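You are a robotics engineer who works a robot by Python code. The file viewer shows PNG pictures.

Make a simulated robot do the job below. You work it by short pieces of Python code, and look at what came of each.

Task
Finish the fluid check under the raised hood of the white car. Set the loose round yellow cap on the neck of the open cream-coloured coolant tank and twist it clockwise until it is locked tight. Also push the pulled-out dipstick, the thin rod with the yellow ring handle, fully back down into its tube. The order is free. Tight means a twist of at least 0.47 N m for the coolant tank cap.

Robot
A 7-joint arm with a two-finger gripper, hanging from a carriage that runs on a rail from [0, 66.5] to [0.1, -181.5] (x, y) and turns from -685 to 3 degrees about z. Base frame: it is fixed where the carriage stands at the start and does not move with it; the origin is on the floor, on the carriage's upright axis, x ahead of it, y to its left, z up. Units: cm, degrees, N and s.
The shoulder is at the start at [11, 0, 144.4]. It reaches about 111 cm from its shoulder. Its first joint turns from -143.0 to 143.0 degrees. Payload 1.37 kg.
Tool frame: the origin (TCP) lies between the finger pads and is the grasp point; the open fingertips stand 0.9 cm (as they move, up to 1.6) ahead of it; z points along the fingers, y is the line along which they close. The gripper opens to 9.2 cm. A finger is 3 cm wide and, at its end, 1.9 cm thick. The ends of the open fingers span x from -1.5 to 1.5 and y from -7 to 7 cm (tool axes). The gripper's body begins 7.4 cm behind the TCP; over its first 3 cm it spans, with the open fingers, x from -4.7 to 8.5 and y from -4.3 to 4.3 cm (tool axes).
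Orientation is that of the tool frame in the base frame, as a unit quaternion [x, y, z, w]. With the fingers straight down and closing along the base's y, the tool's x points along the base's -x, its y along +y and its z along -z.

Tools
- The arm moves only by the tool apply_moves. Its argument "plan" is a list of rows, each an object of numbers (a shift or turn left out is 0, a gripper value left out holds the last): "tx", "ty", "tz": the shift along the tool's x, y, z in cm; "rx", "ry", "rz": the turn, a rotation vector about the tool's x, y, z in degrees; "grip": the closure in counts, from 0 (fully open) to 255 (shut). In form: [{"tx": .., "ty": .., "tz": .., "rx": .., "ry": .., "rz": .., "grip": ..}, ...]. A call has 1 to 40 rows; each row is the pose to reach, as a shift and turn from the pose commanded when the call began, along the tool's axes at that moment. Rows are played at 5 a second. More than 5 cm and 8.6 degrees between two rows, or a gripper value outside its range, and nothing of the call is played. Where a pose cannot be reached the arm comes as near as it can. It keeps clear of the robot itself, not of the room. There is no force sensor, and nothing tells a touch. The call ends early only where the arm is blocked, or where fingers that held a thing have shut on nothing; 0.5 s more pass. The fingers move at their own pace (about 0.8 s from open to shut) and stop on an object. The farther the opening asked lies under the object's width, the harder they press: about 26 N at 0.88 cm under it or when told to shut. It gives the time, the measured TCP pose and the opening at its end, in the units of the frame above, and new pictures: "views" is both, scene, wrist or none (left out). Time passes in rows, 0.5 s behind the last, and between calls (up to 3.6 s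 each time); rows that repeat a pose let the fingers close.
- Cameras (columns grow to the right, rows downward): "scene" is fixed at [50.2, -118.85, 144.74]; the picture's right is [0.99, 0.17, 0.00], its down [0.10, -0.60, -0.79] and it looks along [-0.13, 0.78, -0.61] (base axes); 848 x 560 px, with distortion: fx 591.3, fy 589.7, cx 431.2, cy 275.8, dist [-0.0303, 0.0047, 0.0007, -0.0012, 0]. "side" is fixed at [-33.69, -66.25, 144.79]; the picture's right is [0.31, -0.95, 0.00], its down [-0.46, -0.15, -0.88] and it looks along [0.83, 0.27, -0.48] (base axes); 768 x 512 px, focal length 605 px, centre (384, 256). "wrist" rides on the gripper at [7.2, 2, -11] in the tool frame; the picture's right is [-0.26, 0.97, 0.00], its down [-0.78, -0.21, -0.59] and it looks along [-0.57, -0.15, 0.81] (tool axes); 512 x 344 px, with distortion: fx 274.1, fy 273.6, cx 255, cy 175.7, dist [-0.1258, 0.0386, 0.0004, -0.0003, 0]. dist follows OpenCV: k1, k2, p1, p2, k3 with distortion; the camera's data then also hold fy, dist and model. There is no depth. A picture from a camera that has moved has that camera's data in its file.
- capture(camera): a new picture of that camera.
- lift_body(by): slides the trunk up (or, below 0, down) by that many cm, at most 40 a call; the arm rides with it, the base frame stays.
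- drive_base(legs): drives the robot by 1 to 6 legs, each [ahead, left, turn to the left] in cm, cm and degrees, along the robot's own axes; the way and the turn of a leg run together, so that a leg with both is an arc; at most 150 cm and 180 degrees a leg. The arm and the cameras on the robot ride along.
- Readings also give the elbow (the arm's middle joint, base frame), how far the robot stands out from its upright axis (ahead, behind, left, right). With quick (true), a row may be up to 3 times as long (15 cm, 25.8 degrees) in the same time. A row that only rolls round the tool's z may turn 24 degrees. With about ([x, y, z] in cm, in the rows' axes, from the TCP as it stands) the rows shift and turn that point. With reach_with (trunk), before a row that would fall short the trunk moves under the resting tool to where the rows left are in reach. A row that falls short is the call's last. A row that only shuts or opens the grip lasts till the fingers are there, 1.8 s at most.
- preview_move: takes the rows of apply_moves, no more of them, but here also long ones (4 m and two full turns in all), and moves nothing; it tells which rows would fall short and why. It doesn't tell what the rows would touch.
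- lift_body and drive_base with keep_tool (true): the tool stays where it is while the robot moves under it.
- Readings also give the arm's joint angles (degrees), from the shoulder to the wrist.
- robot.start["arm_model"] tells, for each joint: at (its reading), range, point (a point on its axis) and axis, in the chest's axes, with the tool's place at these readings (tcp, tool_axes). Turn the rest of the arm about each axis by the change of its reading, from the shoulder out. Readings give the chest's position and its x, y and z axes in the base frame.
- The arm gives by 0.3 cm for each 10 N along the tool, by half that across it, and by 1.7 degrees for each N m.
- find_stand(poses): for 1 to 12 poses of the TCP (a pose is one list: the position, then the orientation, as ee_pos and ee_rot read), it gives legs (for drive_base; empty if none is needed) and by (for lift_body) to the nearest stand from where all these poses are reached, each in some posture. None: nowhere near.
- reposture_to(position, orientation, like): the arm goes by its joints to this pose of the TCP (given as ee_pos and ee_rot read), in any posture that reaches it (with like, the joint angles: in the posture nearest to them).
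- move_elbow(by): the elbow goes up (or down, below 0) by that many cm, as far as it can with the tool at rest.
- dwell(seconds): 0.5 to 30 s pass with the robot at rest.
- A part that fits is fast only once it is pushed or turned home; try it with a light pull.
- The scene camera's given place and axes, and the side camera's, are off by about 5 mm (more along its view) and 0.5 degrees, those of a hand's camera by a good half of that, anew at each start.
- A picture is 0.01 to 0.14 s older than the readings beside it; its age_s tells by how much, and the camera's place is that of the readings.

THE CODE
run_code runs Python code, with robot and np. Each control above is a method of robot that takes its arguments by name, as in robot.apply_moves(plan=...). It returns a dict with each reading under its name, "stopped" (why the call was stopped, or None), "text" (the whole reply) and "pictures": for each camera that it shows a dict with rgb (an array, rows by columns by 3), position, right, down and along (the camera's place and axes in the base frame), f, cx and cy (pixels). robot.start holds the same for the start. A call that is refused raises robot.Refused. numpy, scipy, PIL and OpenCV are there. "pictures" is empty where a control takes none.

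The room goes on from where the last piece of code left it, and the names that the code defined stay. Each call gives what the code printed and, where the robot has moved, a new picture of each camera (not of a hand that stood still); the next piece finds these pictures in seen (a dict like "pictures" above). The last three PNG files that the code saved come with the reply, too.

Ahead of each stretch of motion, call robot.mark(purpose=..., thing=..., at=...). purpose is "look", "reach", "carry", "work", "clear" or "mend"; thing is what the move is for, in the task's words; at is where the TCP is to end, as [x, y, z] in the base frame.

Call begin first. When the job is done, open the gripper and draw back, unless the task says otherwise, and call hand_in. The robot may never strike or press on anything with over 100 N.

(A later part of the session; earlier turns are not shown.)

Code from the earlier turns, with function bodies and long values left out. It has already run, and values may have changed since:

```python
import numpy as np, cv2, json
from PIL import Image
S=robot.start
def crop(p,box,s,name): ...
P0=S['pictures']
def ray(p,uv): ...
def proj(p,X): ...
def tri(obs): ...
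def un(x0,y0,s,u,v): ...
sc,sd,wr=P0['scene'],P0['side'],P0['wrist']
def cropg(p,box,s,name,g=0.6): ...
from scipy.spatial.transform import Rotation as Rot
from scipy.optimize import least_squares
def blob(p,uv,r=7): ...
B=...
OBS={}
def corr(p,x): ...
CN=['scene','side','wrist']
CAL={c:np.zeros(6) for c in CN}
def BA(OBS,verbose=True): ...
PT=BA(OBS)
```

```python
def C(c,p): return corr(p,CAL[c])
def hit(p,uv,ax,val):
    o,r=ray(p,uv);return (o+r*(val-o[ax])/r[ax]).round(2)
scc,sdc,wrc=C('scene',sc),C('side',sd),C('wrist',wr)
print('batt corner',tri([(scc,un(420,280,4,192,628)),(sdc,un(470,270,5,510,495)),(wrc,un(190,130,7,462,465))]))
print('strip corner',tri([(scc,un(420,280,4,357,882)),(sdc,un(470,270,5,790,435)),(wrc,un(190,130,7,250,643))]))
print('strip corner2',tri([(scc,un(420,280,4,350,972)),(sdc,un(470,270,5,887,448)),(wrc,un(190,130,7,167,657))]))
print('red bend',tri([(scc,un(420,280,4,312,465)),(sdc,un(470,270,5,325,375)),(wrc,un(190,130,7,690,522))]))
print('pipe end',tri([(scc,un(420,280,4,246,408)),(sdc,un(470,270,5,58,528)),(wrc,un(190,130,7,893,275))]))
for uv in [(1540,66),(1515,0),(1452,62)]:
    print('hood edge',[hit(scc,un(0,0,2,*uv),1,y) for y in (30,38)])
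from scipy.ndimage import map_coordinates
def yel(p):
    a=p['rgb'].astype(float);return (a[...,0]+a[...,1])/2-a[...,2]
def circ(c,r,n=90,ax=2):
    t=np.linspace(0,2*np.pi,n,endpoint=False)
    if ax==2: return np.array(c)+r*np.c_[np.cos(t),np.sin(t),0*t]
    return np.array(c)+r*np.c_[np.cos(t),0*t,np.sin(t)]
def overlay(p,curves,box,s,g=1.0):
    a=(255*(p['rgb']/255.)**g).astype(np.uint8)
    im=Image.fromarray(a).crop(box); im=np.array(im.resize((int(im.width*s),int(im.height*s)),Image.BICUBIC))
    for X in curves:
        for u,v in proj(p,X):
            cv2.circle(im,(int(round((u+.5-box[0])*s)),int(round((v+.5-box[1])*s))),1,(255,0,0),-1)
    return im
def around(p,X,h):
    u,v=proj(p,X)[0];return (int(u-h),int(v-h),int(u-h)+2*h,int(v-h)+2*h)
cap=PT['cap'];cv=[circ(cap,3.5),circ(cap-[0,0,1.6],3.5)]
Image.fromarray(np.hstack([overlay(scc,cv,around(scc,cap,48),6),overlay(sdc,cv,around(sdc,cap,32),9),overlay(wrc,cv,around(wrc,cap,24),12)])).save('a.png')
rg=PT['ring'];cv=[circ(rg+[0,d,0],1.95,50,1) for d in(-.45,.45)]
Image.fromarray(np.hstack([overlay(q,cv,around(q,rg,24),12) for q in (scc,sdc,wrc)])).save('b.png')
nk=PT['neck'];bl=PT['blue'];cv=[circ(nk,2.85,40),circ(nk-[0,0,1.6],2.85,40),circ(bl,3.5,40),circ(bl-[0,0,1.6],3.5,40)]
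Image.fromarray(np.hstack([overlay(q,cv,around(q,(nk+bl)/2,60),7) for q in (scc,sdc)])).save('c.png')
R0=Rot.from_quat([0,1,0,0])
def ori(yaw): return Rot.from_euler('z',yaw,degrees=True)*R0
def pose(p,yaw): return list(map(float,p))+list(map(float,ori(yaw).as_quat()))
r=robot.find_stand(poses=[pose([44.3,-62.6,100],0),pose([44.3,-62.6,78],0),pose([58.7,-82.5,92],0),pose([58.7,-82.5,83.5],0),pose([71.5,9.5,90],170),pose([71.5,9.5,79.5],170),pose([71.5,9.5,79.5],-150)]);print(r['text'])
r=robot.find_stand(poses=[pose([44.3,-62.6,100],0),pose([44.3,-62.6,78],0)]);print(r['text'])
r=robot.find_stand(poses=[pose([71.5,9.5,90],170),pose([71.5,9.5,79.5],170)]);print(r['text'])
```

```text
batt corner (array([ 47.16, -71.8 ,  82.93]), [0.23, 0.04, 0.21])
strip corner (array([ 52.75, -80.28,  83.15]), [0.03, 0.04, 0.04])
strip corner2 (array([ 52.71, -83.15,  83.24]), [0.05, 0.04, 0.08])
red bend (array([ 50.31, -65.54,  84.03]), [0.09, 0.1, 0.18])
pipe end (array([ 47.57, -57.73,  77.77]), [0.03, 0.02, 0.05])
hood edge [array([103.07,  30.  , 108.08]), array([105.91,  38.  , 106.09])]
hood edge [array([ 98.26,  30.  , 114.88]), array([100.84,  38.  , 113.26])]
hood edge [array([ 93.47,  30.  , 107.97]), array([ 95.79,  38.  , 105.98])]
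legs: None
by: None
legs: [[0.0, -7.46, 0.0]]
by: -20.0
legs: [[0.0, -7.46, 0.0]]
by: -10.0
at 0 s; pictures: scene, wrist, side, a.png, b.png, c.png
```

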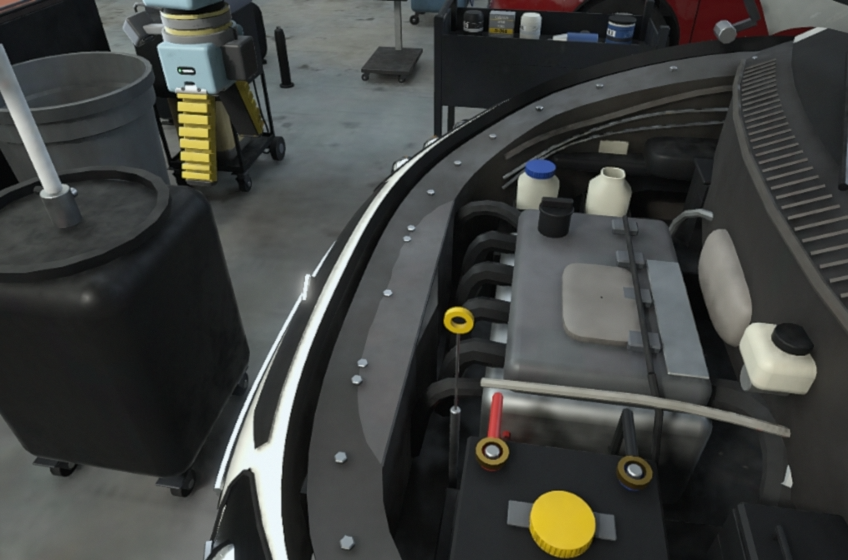

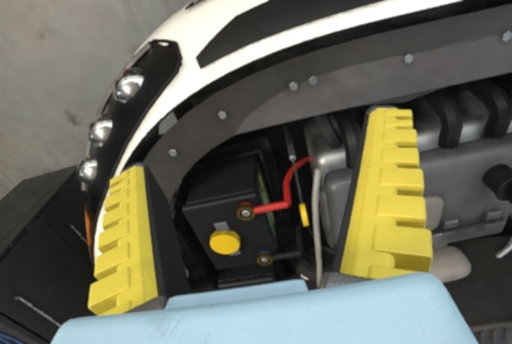

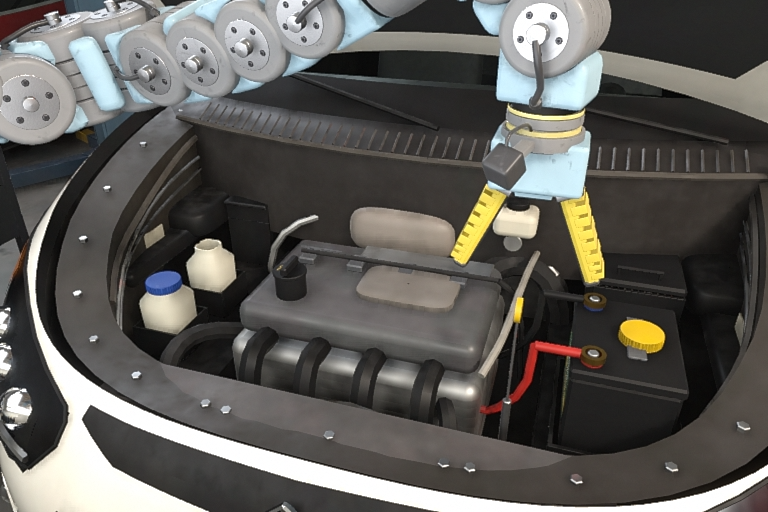

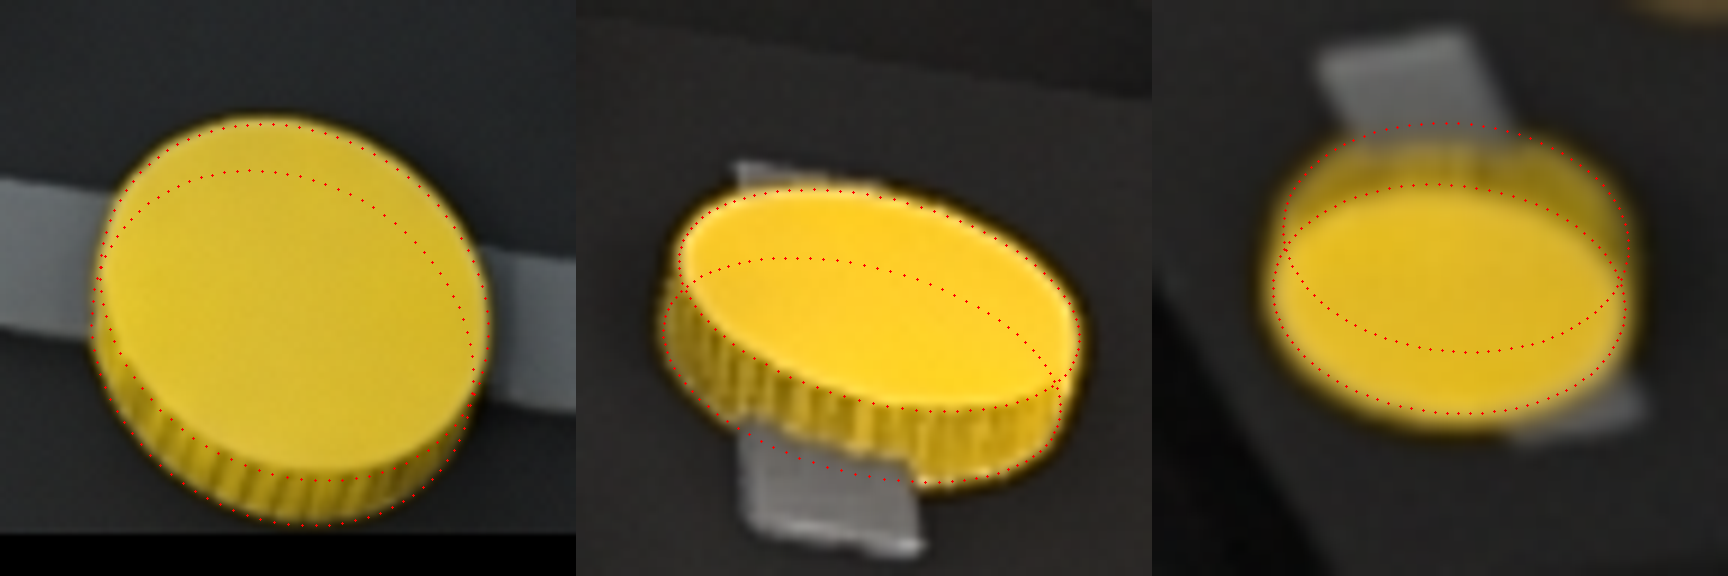

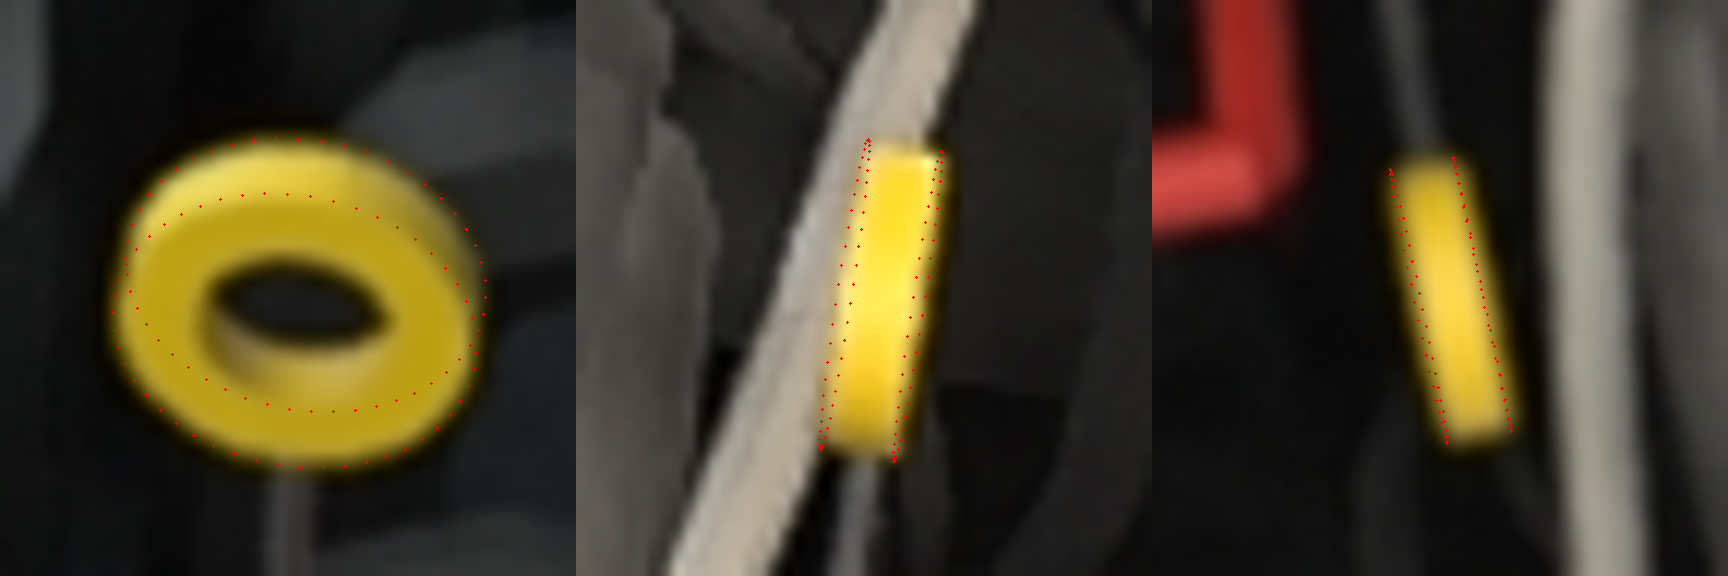

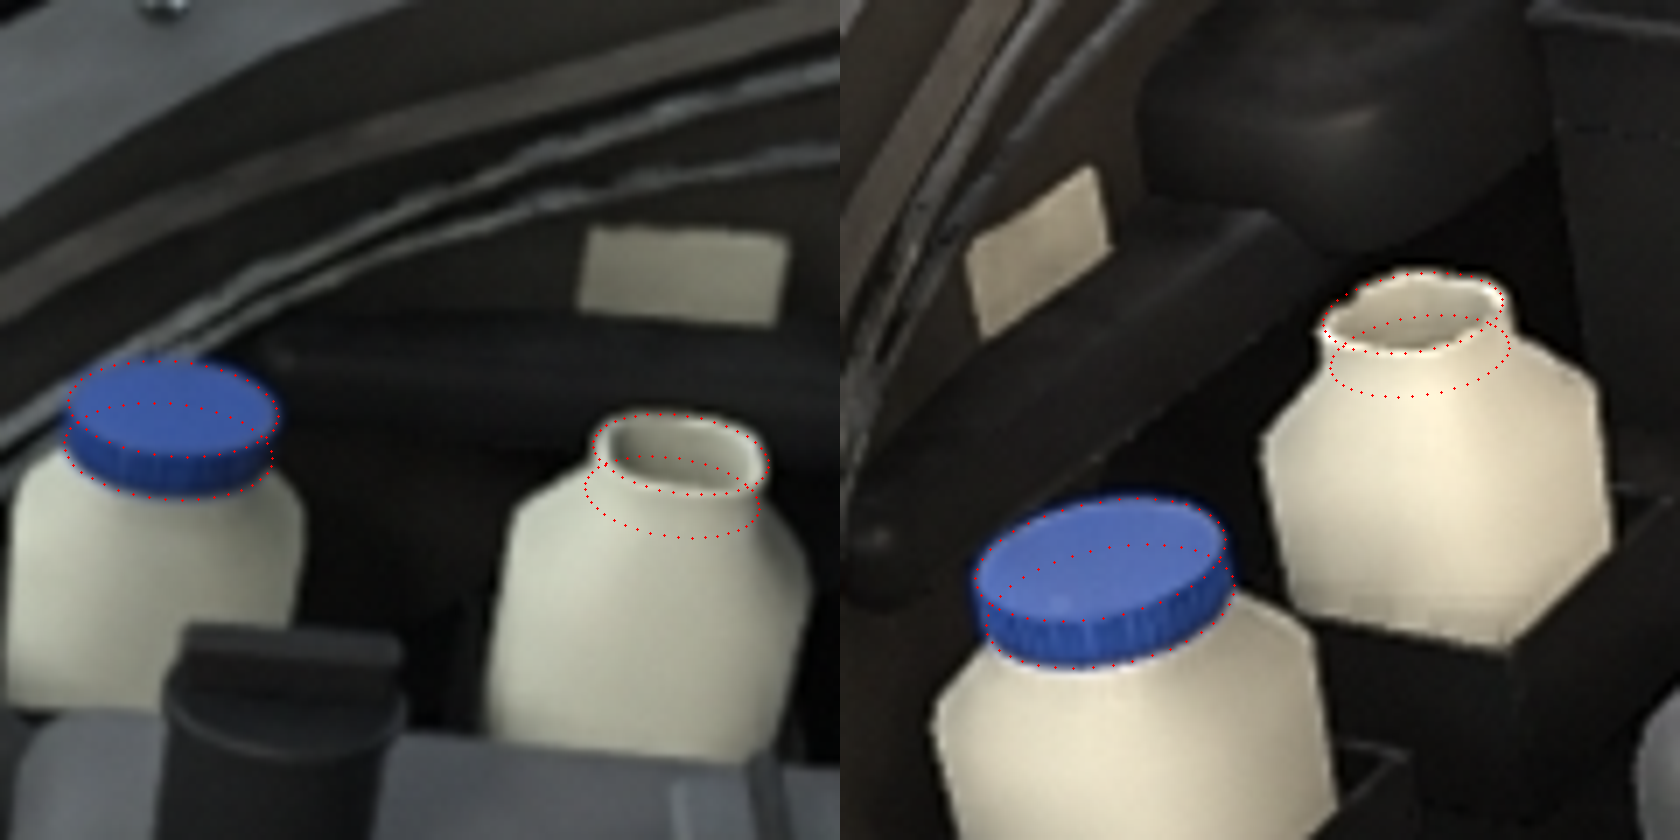

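```python
AM=S['arm_model'];RNG=np.array(AM['range'])
def rm(ax,a): 
    a=np.radians(a);c,s=np.cos(a),np.sin(a)
    return np.array([[1,0,0],[0,c,-s],[0,s,c]]) if ax==0 else np.array([[c,0,s],[0,1,0],[-s,0,c]]) if ax==1 else np.array([[c,-s,0],[s,c,0],[0,0,1]])
def fk(q):
    d=6.81;R=rm(2,-q[0]);p=np.array([11.,0,0]);pts=[p.copy()]
    def adv(l):
        nonlocal p;p=p-R[:,2]*l;pts.append(p.copy())
    for i in range(3): R=R@rm(1,-q[1]);adv(d)
    for i in range(2): R=R@rm(0,-q[2]);adv(d)
    for i in range(4): R=R@rm(1,-q[3]);adv(d)
    R=R@rm(2,-q[4]);adv(6.1)
    for i in range(3): R=R@rm(1,-q[5]);adv(d if i<2 else 6.0)
    R=R@rm(2,-q[6]);adv(15.3)
    return p,R@np.diag([-1,1,-1.]),np.array(pts)
p,R,pts=fk(AM['at']);print(p,R.round(3),pts.round(1))
def ik(P,Rt,q0,w=0.02):
    mid=RNG.mean(1);h=(RNG[:,1]-RNG[:,0])/2
    def f(q):
        p,R,_=fk(q);return np.r_[p-P,np.degrees(Rot.from_matrix(R@Rt.T).as_rotvec())*.5,(w*((q-mid)/h)**3)[:6]]
    s=least_squares(f,np.clip(q0,RNG[:,0]+.01,RNG[:,1]-.01),bounds=(RNG[:,0],RNG[:,1]),max_nfev=150);return s.x,np.linalg.norm(s.fun[:6])
T={'dip hi':([44.3,-62.6,102],0),'dip lo':([44.3,-62.6,78],0),'cap':([58.7,-82.5,84],0),'caphi':([58.7,-82.5,95],0),'mid':([65,-35,95],60),'tankhi':([71.5,9.5,92],150),'tank':([71.5,9.5,79.5],150)}
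for by in (-25,-30,-35):
  for dz in (-10,-15,-20):
    print('stand',by,dz)
    for k,(P,yw) in T.items():
        P=np.array(P)-[0,by,136+dz];q,e=ik(P,ori(yw).as_matrix(),[-np.degrees(np.arctan2(P[1],P[0]-11)),20,0,5,0,-30,-90])
        print('  ',k,q.round(0),round(e,2))
```

```text
[ 18.32635654 -63.88362281 -19.59169993] [[-1.  0. -0.]
 [ 0.  1. -0.]
 [ 0. -0. -1.]] [[ 11.    0.    0. ]
 [ 14.1  -2.3  -5.6]
 [ 19.3  -6.1  -8. ]
 [ 24.6 -10.   -6.3]
 [ 27.1 -16.1  -4.8]
 [ 26.3 -22.9  -3.9]
 [ 25.4 -29.4  -2.5]
 [ 24.3 -35.8  -0.4]
 [ 23.1 -42.    2.2]
 [ 21.8 -47.9   5.4]
 [ 20.7 -53.1   8.3]
 [ 19.3 -59.7   7. ]
 [ 18.3 -63.9   1.7]
 [ 18.3 -63.9  -4.3]
 [ 18.3 -63.9 -19.6]]
stand -25 -10
   dip hi [-10.  37.  36.   3. -27. -39. -70.] 8.83
   dip lo [ 27.   8.  33.  24.  70. -39. -19.] 0.0
   cap [ 50.  29.  -0.   1.  -0. -29. -50.] 1.95
   caphi [ 50.  32.   0.   1.   0. -33. -50.] 1.28
   mid [-44.  30.  36.   5.  -3. -39. -89.] 6.05
   tankhi [   1.   31.  -21.    2.    2.  -33. -109.] 0.0
   tank [  -9.   27.  -14.    2.   -5.  -30. -113.] 0.0
stand -25 -15
   dip hi [-12.  37.  36.   4. -30. -39. -71.] 9.08
   dip lo [ 29.   9.  36.  25.  78. -39. -16.] 1.59
   cap [ 50.  30.  -0.   1.  -0. -31. -50.] 1.48
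   caphi [ 50.  34.  -0.   1.   0. -34. -50.] 1.39
   mid [-46.  34.  36.   4. -16. -39. -92.] 5.6
   tankhi [   1.   33.  -21.    2.    5.  -35. -109.] 0.0
   tank [  -3.   28.  -18.    3.   -4.  -32. -111.] 0.0
stand -25 -20
   dip hi [-15.  37.  36.   6. -33. -39. -72.] 10.3
   dip lo [ -6.  25.  36.   5.  11. -39. -63.] 9.48
   cap [ 50.  32.   0.   1.  -0. -32. -50.] 1.28
   caphi [ 50.  35.   0.   1.  -0. -35. -50.] 1.78
   mid [-48.  37.  36.   4. -25. -39. -93.] 4.89
   tankhi [  -1.   34.  -19.    2.    8.  -36. -109.] 0.0
   tank [  -0.   29.  -20.    3.   -2.  -33. -110.] 0.0
stand -30 -10
   dip hi [-14.  37.  36.   2. -29. -39. -65.] 11.73
   dip lo [ 29.   7.  34.  27.  76. -39.  -9.] 0.0
   cap [ 30.  29.  12.   1.   2. -30. -54.] 0.0
   caphi [ 24.  32.  16.   1.  -3. -34. -57.] 0.0
   mid [-50.  30.  36.   5.  -4. -39. -84.] 6.56
   tankhi [ -47.   31.    9.    1.   -1.  -32. -122.] 0.0
   tank [ -33.   28.    0.    1.    0.  -28. -117.] 0.79
stand -30 -15
   dip hi [-17.  37.  36.   4. -32. -39. -66.] 12.24
   dip lo [ -9.  19.  36.   7.  28. -39. -53.] 11.56
   cap [ 27.  29.  14.   4.   2. -34. -55.] 0.0
   caphi [ 25.  34.  15.   2.  -6. -35. -57.] 0.0
   mid [-51.  35.  36.   4. -18. -39. -86.] 6.11
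   tankhi [ -47.   33.   10.    1.   -3.  -34. -122.] 0.0
   tank [ -33.   29.    0.    1.    0.  -30. -117.] 0.07
stand -30 -20
   dip hi [-20.  37.  36.   6. -36. -39. -67.] 13.37
   dip lo [-11.  26.  36.   4.   5. -39. -61.] 12.16
   cap [ 24.  32.  16.   1.  -3. -33. -57.] 0.0
   caphi [ 28.  35.  13.   2.  -7. -37. -55.] 0.0
   mid [-54.  37.  36.   4. -26. -39. -88.] 5.45
   tankhi [ -23.   34.   -7.    1.    3.  -36. -113.] 0.0
   tank [ -45.   31.    8.    1.   -1.  -31. -121.] 0.0
stand -35 -10
   dip hi [-19.  37.  36.   2. -30. -39. -60.] 14.48
   dip lo [ -1.  37.  36. -15. -33. -18. -43.] 10.18
   cap [  9.  25.  24.   5.  11. -33. -55.] 0.0
   caphi [  4.  32.  27.   3.  -4. -34. -59.] 0.0
   mid [-55.  30.  36.   5.  -5. -39. -79.] 6.73
   tankhi [ -36.   31.   -0.    1.    0.  -31. -114.] 1.62
   tank [ -36.   28.    0.    1.    0.  -27. -114.] 2.89
stand -35 -15
   dip hi [-22.  37.  36.   3. -34. -39. -61.] 15.15
   dip lo [ -6.  37.  36. -11. -28. -24. -48.] 12.44
   cap [  5.  29.  27.   2.   2. -33. -58.] 0.0
   caphi [  5.  33.  26.   3.  -8. -36. -60.] 0.0
   mid [-57.  35.  36.   4. -18. -39. -81.] 6.28
   tankhi [ -36.   33.   -0.    1.    0.  -33. -114.] 1.58
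   tank [ -36.   29.   -0.    1.   -0.  -29. -114.] 2.18
stand -35 -20
   dip hi [-26.  37.  36.   5. -39. -39. -62.] 16.24
   dip lo [-10.  37.  36.  -7. -26. -29. -52.] 13.91
   cap [  4.  31.  27.   3.  -3. -34. -59.] 0.0
   caphi [  8.  35.  24.   4. -11. -38. -60.] 0.0
   mid [-59.  37.  36.   4. -26. -39. -82.] 5.64
   tankhi [ -36.   34.   -0.    1.    0.  -34. -114.] 1.81
   tank [ -36.   31.   -0.    1.    0.  -31. -114.] 1.74
at 0 s; pictures: none, as the robot has not moved
```

```python
LOG=[]
def yaw_of(R):
    M=(R*R0.inv()).as_matrix();return np.degrees(np.arctan2(M[1,0],M[0,0]))
def show(r):
    global LAST;LAST=r;R=Rot.from_quat(r['ee_rot'])
    print('t',r['time_s'],'pos',r['ee_pos'],'yaw',round(yaw_of(R),2),'zaxis',R.as_matrix()[:,2].round(4),'w',r['grip_width'],'q',r['joint angles'],'stop',r['stopped'])
    LOG.append({k:v for k,v in r.items() if k!='pictures'})
def sync(r):
    global CP,CR;CP=np.array(r['ee_pos'],float);CR=Rot.from_quat(r['ee_rot'])
CY=0.;CG=0
def rows(path):
    out=[]
    for P,yw,g in path:
        t=CR.inv().apply(np.array(P)-CP);rv=np.degrees((CR.inv()*ori(yw)).as_rotvec())
        out.append(dict(tx=float(t[0]),ty=float(t[1]),tz=float(t[2]),rx=float(rv[0]),ry=float(rv[1]),rz=float(rv[2]),grip=int(round(g))))
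    return out
def play(path,**kw):
    global CP,CR,CY,CG
    r=robot.apply_moves(plan=rows(path),**kw);show(r)
    CP=np.array(path[-1][0],float);CY=path[-1][1];CR=ori(CY);CG=path[-1][2]
    if r['stopped']: print(r['text'])
    return r
def ease(n):
    s=np.arange(1,n+1)/n;return .35*s+.65*(1-np.cos(np.pi*s))/2
def line(P,yw,g,n,frm=None):
    p0,y0,g0=frm if frm else (CP,CY,CG);p0=np.array(p0,float)
    return [(p0+(np.array(P)-p0)*s,y0+(yw-y0)*s,g0+(g-g0)*s) for s in ease(n)]
robot.mark(purpose='reach',thing='dipstick ring handle',at=[44.3,-62.6,94.6])
r=robot.lift_body(by=-15);show(r);sync(r);print(r['text'])
path=line([44.3,-62.6,100.0],0,150,10)
pv=robot.preview_move(plan=rows(path+line([44.3,-62.6,77.5],0,150,7,path[-1])));print(pv)
```

```text
t 2.3 pos [18.42, -63.91, 101.35] yaw 0.0 zaxis [ 0.     0.002 -1.   ] w 9.13 q [36.6, 34.9, 29.8, 5.3, -14.5, -39.4, -102.3] stop None
time_s: 2.3
ee_pos: [18.42, -63.91, 101.35]
ee_rot: [0.0, 1.0, 0.001, 0.0]
grip_width: 9.13
joint angles: [36.6, 34.9, 29.8, 5.3, -14.5, -39.4, -102.3]
elbow: [22.93, -42.08, 123.13]
trunk travel left (down, up): [-12.6, 45.5]
robot x, y, heading: [0.12, 0.1, -0.3]
stands out: [34.9, 14.0, 10.8, 71.0]
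chest position: [-0.03, -0.01, 120.85]
chest axes: [[1.0, 0.0, -0.0001], [0.0, 1.0, 0.0], [0.0001, 0.0, 1.0]]
{'stopped': None, 'text': 'every row is in reach', 'every row is in reach': '', 'pictures': {}}
at 2 s; pictures: scene, wrist, side
```

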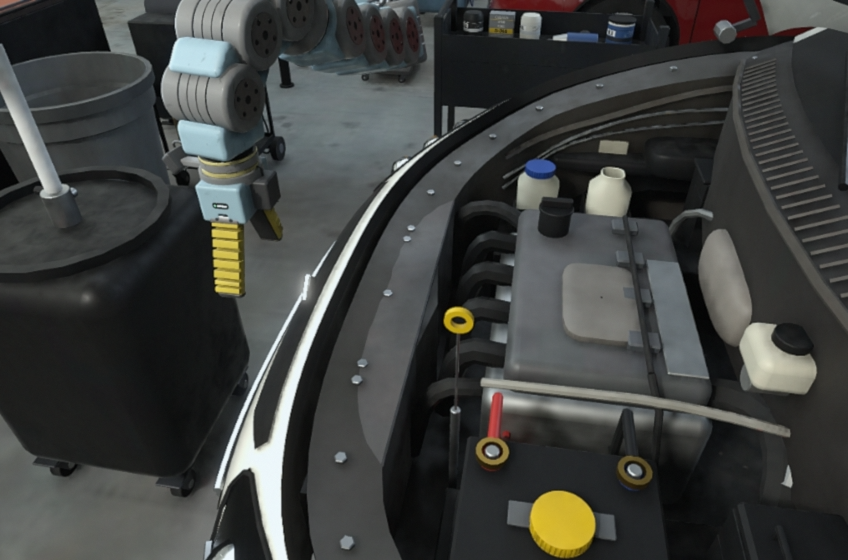

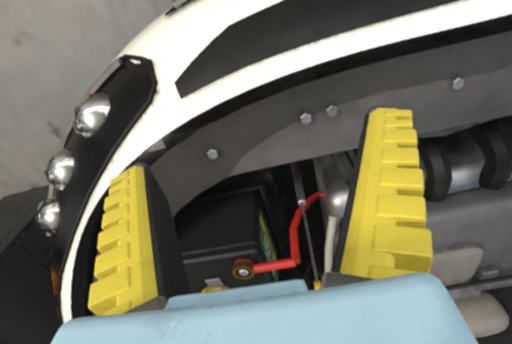

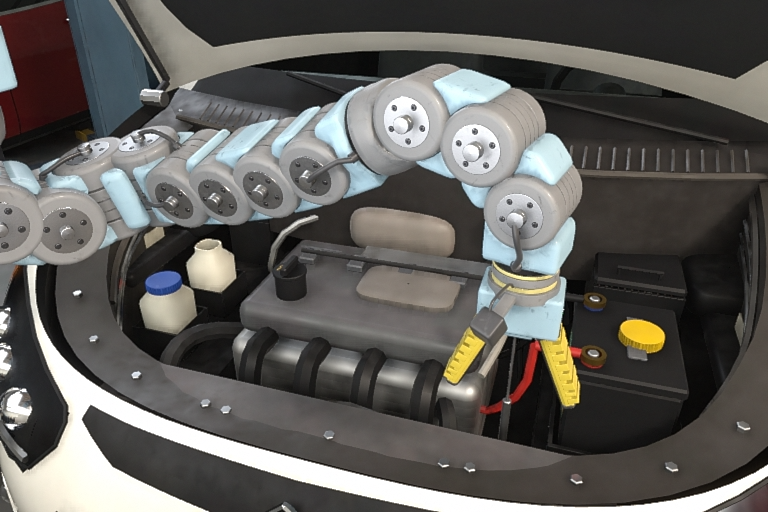

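```python
P1=dict(seen)
CP=np.array([18.36,-63.92,101.33]);CR=R0
r=play(line([44.3,-62.6,99.5],0,150,10))
```

```text
t 4.8 pos [44.12, -62.51, 99.5] yaw -0.11 zaxis [ 0.004  0.002 -1.   ] w 3.87 q [40.9, 35.8, 14.0, 0.4, -8.4, -35.7, -70.2] stop None
at 5 s; pictures: scene, wrist, side
```

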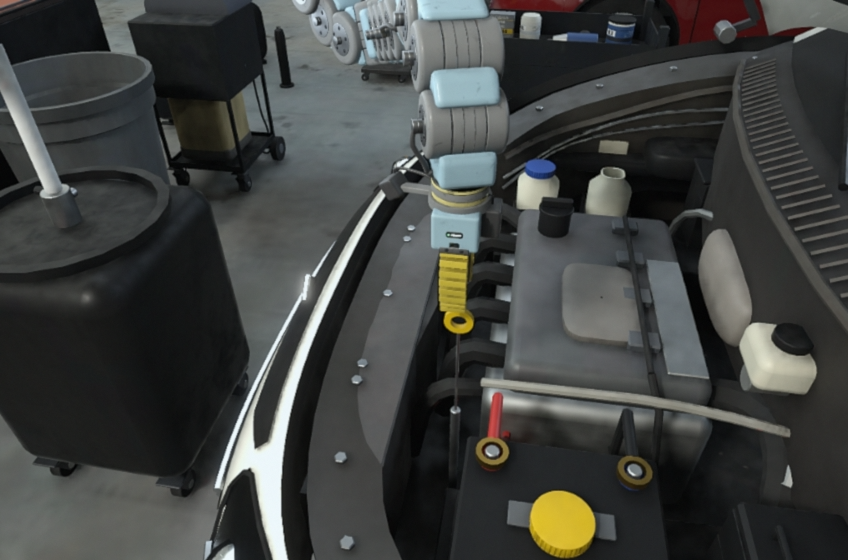

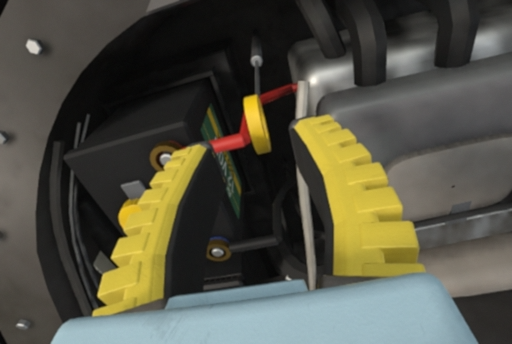

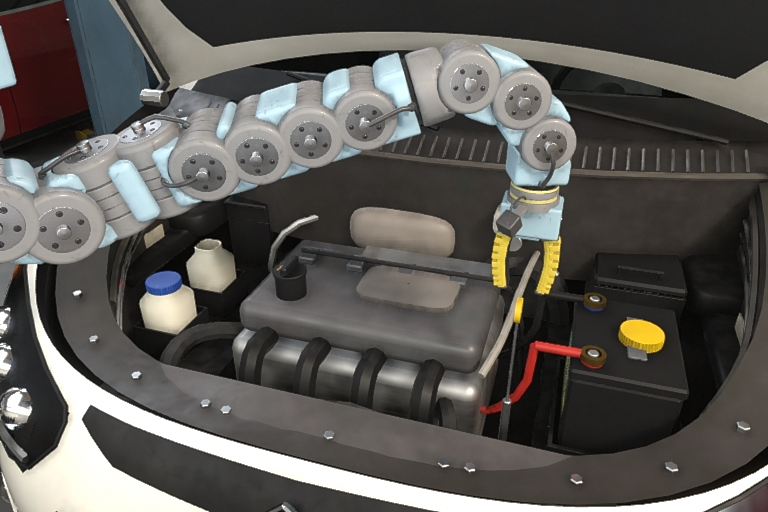

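```python
P2=dict(seen);w2=P2['wrist'];w1=P1['wrist']
rg=PT['ring'];cv=[circ(rg+[0,d,0],1.93,50,1) for d in(-.43,.43)]+[np.array(list(PT.values()))]
Image.fromarray(overlay(C('wrist',w2),cv,(130,30,330,280),5,.7)).save('a.png')
Image.fromarray(overlay(C('wrist',w2),cv,(0,0,512,344),3,.7)).save('b.png')
tc=np.array(r['ee_pos'])
Image.fromarray(np.hstack([overlay(C(c,P2[c]),[np.array([tc+[0,0,z] for z in np.arange(0,8,.5)]+[tc+[0,y,0] for y in np.arange(-2,2.1,.5)])],around(C(c,P2[c]),tc+[0,0,2],55),7) for c in('scene','side')])).save('c.png')
```

```text
at 5 s; pictures: a.png, b.png, c.png
```

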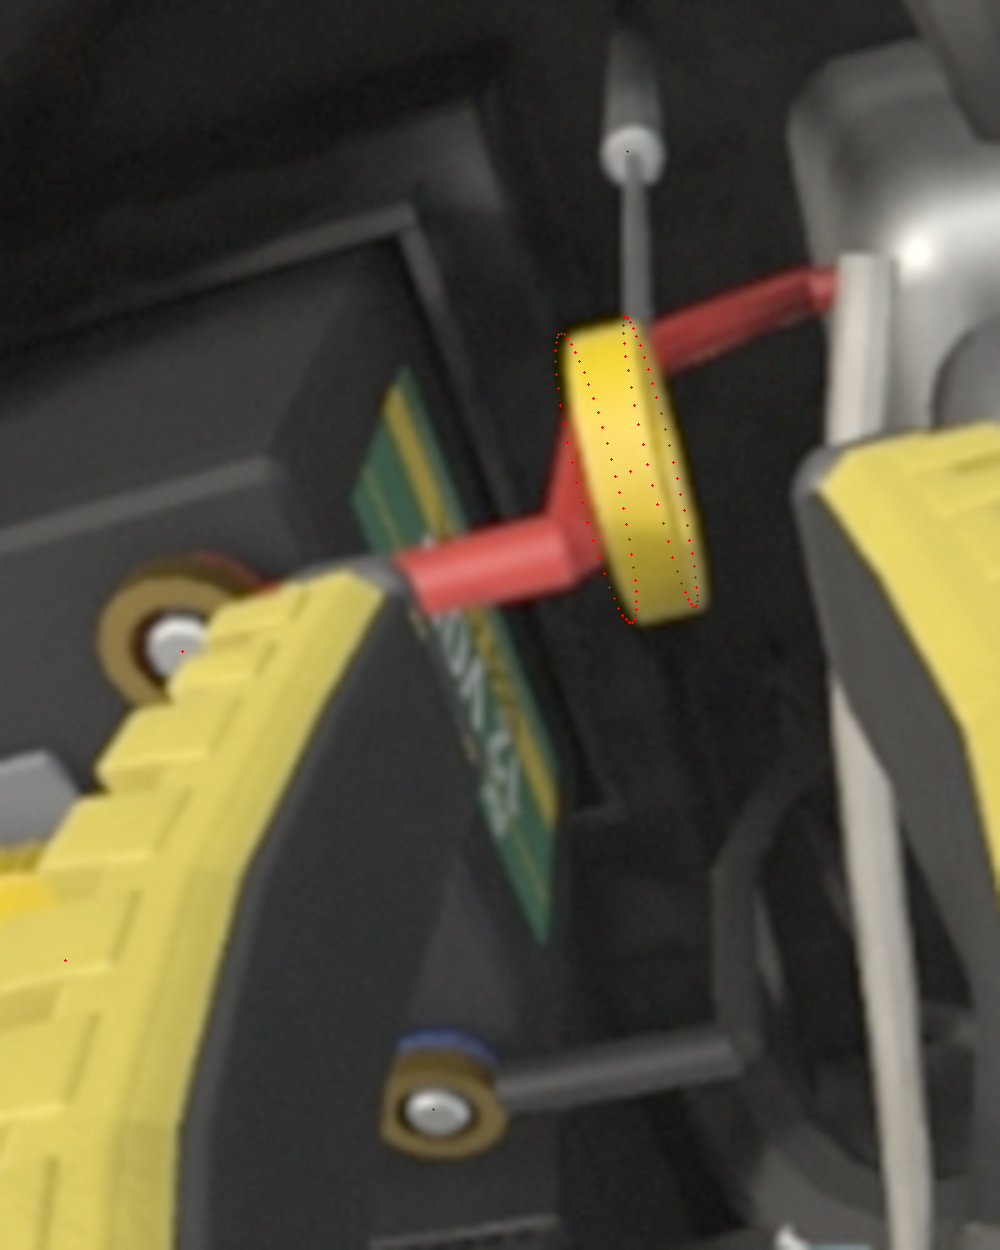

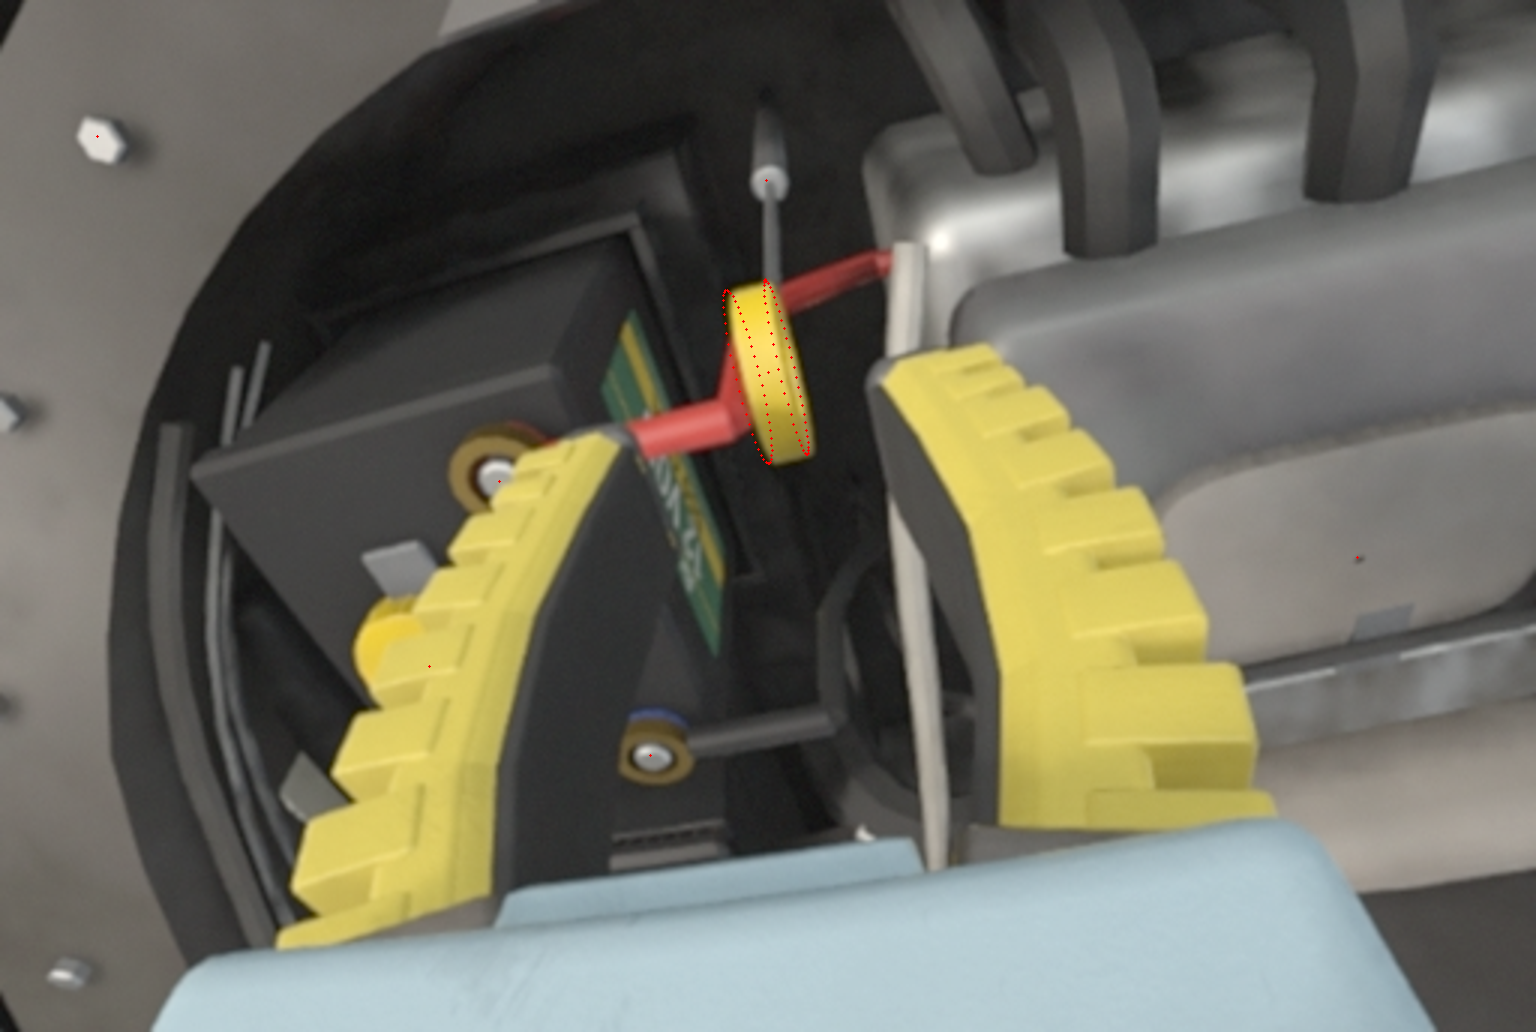

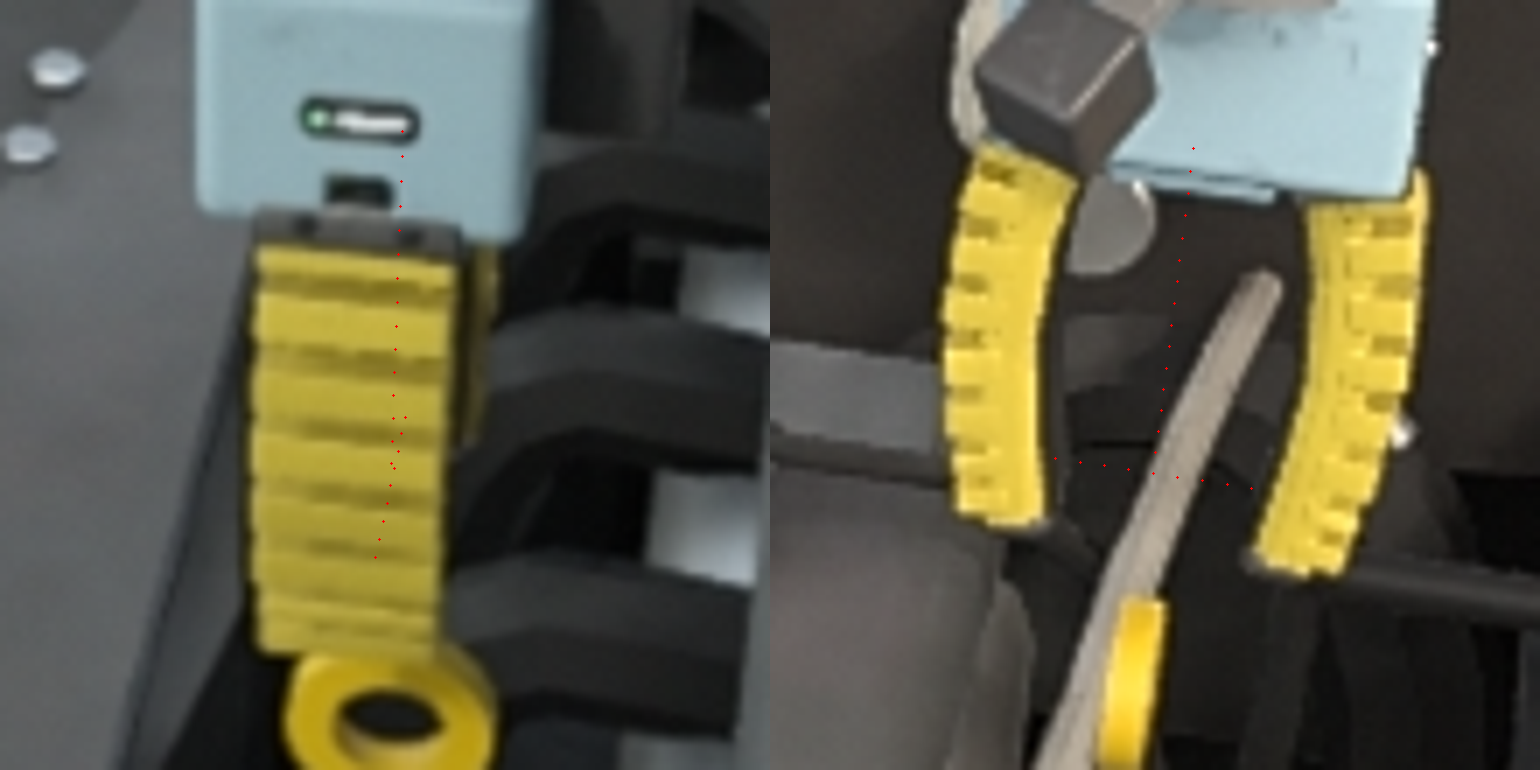

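```python
OBS['ring'].append(('wrist',w2,un(130,30,5,638,473)));OBS['tube'].append(('wrist',w2,un(130,30,5,633,155)))
OBS['tm'].append(('wrist',w2,un(130,30,5,438,1113)));OBS['dot'].append(('wrist',w2,un(0,0,3,1359,559)));OBS['b0'].append(('wrist',w2,un(0,0,3,101,140)))
for k,uv in {'b1':(213,154),'b2':(306,118),'b3':(332,111),'b4':(458,83)}.items(): OBS[k].append(('wrist',w1,blob(w1,uv,9)))
PT=BA(OBS)
D=np.array([44.35,-62.53,95.0])
p=line(D,0,165,4);p+=[(D,0,255)]
r=play(p)
```

```text
scene [ 0.15 -0.15 -0.64  0.06  0.1  -0.04]
side [ 0.08  0.15 -0.26  0.16  0.18  0.29]
wrist [ 0.05 -0.05  0.08  0.05  0.14 -0.1 ]
rms 0.22086391861994184
b0 [ 34.9  -86.15  78.68] [0.18 0.17 0.22] res 0.2
b1 [ 30.32 -73.82  76.96] [0.19 0.17 0.23] res 0.4
b2 [ 28.62 -59.18  76.35] [0.2  0.17 0.25] res 0.3
b3 [ 28.44 -55.35  75.86] [0.2  0.17 0.25] res 1.1
b4 [ 28.49 -37.35  76.14] [0.21 0.19 0.28] res 0.4
b5 [ 28.55 -19.45  76.26] [0.24 0.25 0.33] res 0.2
b6 [ 28.71 -15.67  76.66] [0.25 0.26 0.33] res 0.6
b7 [30.4  -1.11 77.34] [0.27 0.32 0.36] res 0.2
b8 [34.98 11.17 79.08] [0.29 0.38 0.39] res 0.0
b9 [42.53 20.47 82.55] [0.31 0.42 0.39] res 0.1
b10 [53.49 27.05 88.18] [0.34 0.45 0.39] res 0.1
b11 [67.69 31.45 93.3 ] [0.38 0.47 0.39] res 0.1
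b12 [84.9  33.76 98.01] [0.43 0.49 0.39] res 0.2
cap [ 59.02 -82.48  84.18] [0.2  0.18 0.24] res 0.3
ring [ 44.48 -62.43  93.92] [0.18 0.15 0.22] res 0.2
tube [ 44.45 -62.39  76.01] [0.19 0.17 0.25] res 0.2
tp [ 50.54 -74.66  84.26] [0.19 0.17 0.23] res 0.4
tm [ 67.49 -74.66  84.3 ] [0.21 0.17 0.24] res 0.4
neck [71.88 10.34 80.04] [0.36 0.38 0.39] res 0.0
blue [54.95 10.31 80.23] [0.32 0.37 0.38] res 0.1
dot [ 65.99 -39.35  81.93] [0.25 0.2  0.29] res 0.2
t 6.7 pos [44.29, -62.59, 95.0] yaw 0.0 zaxis [ 0.004 -0.002 -1.   ] w 0.12 q [37.6, 34.9, 16.3, -0.2, -8.0, -33.8, -71.0] stop None
at 7 s; pictures: scene, wrist, side
```

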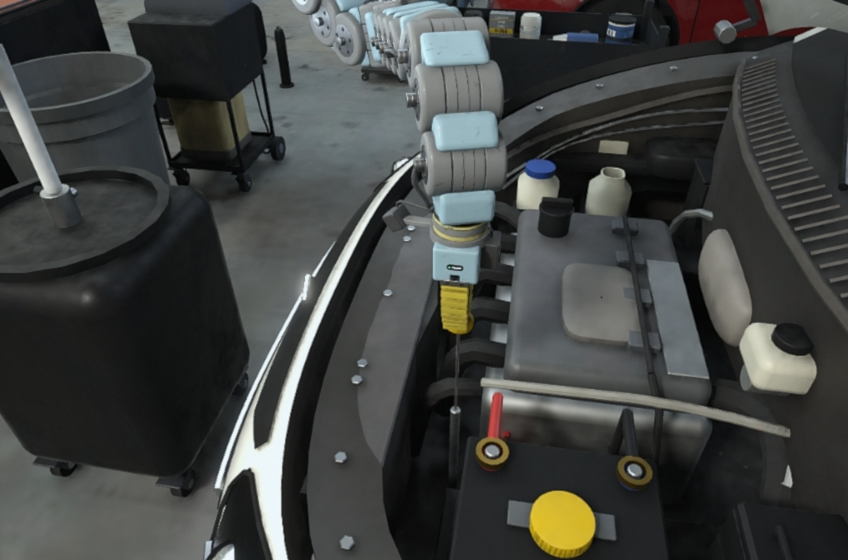

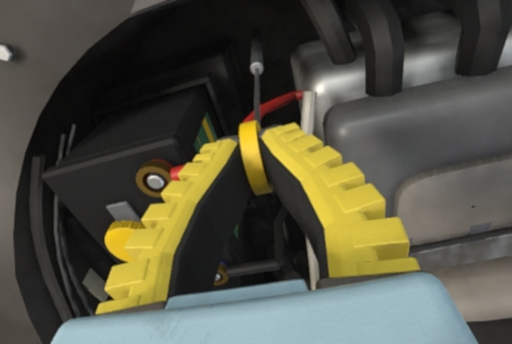

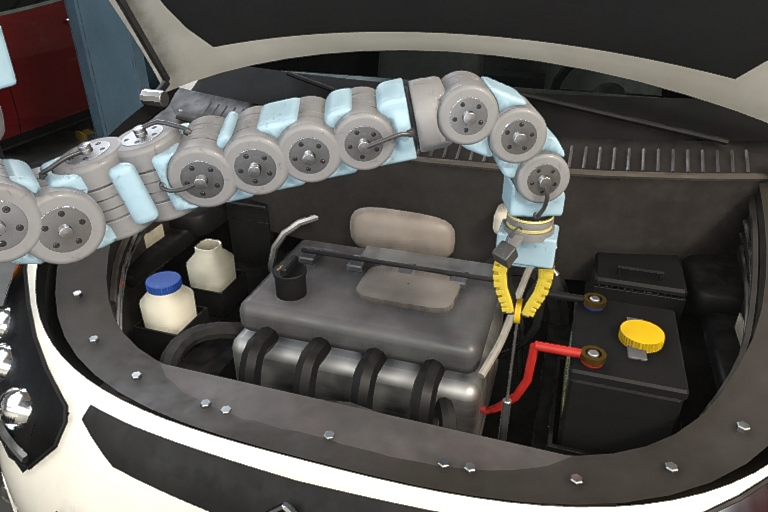

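```python
P3=dict(seen);rg=PT['ring'];cv=[circ(rg+[0,d,0],1.93,50,1) for d in(-.43,.43)]
Image.fromarray(overlay(C('wrist',P3['wrist']),cv,(190,50,330,230),6,.7)).save('a.png')
Image.fromarray(np.hstack([overlay(C(c,P3[c]),cv,around(C(c,P3[c]),rg+[0,0,2],45),8) for c in('scene','side')])).save('c.png')
```

```text
at 7 s; pictures: a.png, c.png
```

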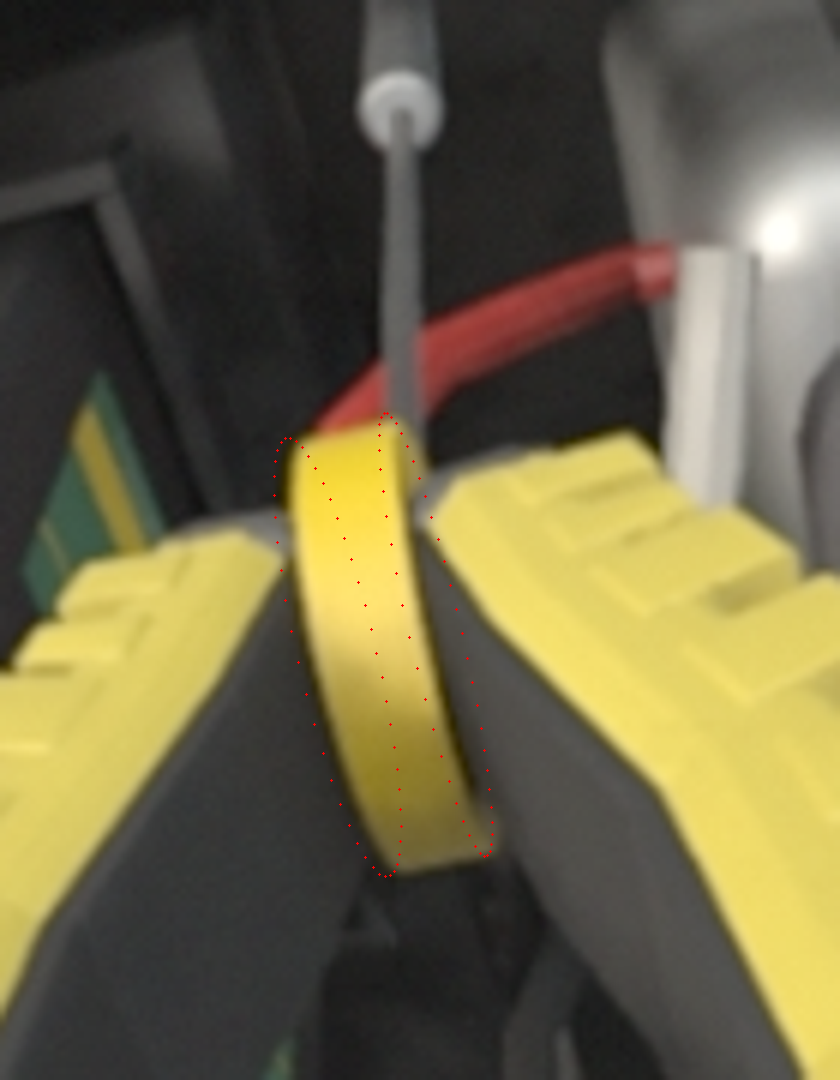

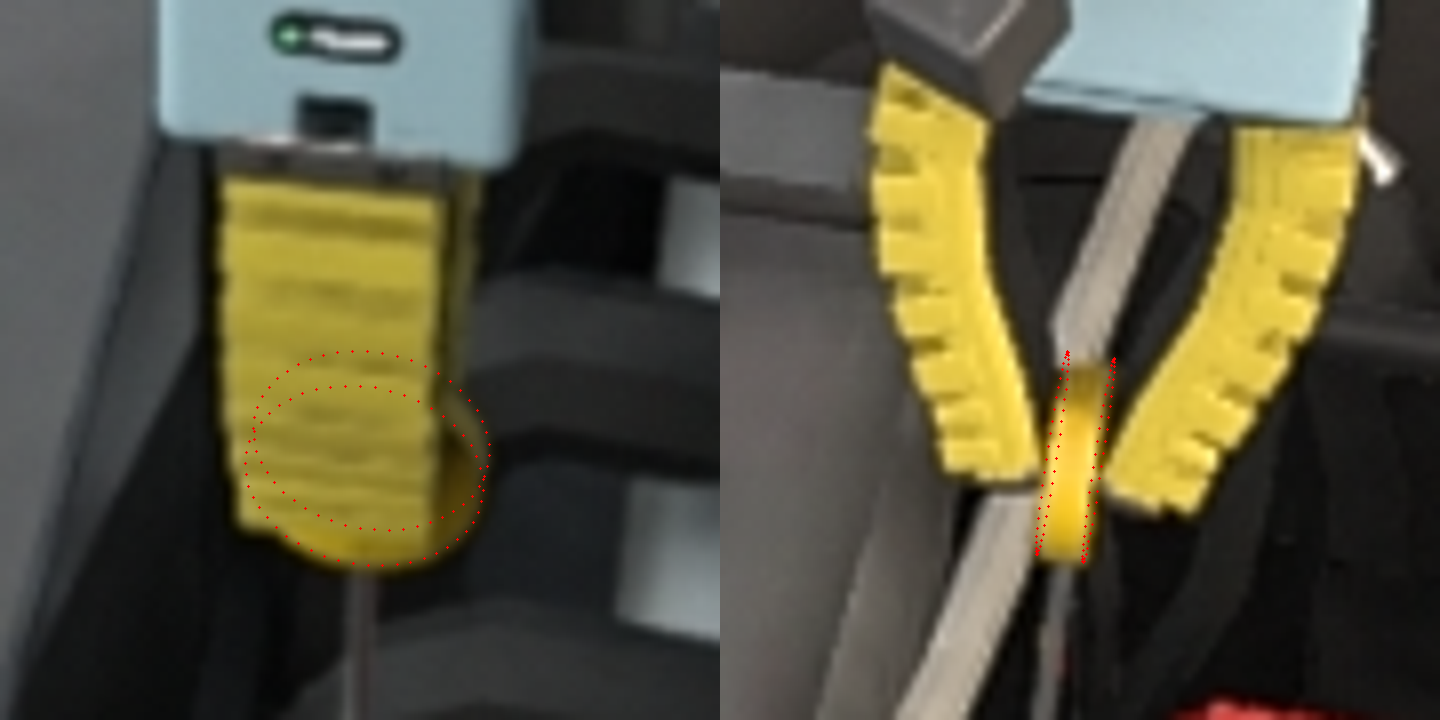

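```python
E=np.array([44.35,-62.5,78.7])
robot.mark(purpose='work',thing='dipstick',at=list(map(float,E)))
p=line(E+[0,0,1.0],0,255,10);p+=line(E,0,255,3,p[-1])
r=play(p,views='both')
```

```text
t 9.6 pos [44.34, -62.59, 79.34] yaw -0.11 zaxis [ 0.004 -0.002 -1.   ] w 1.49 q [41.3, 29.8, 14.1, -0.5, 0.3, -29.1, -69.4] stop None
at 10 s; pictures: scene, wrist, side
```

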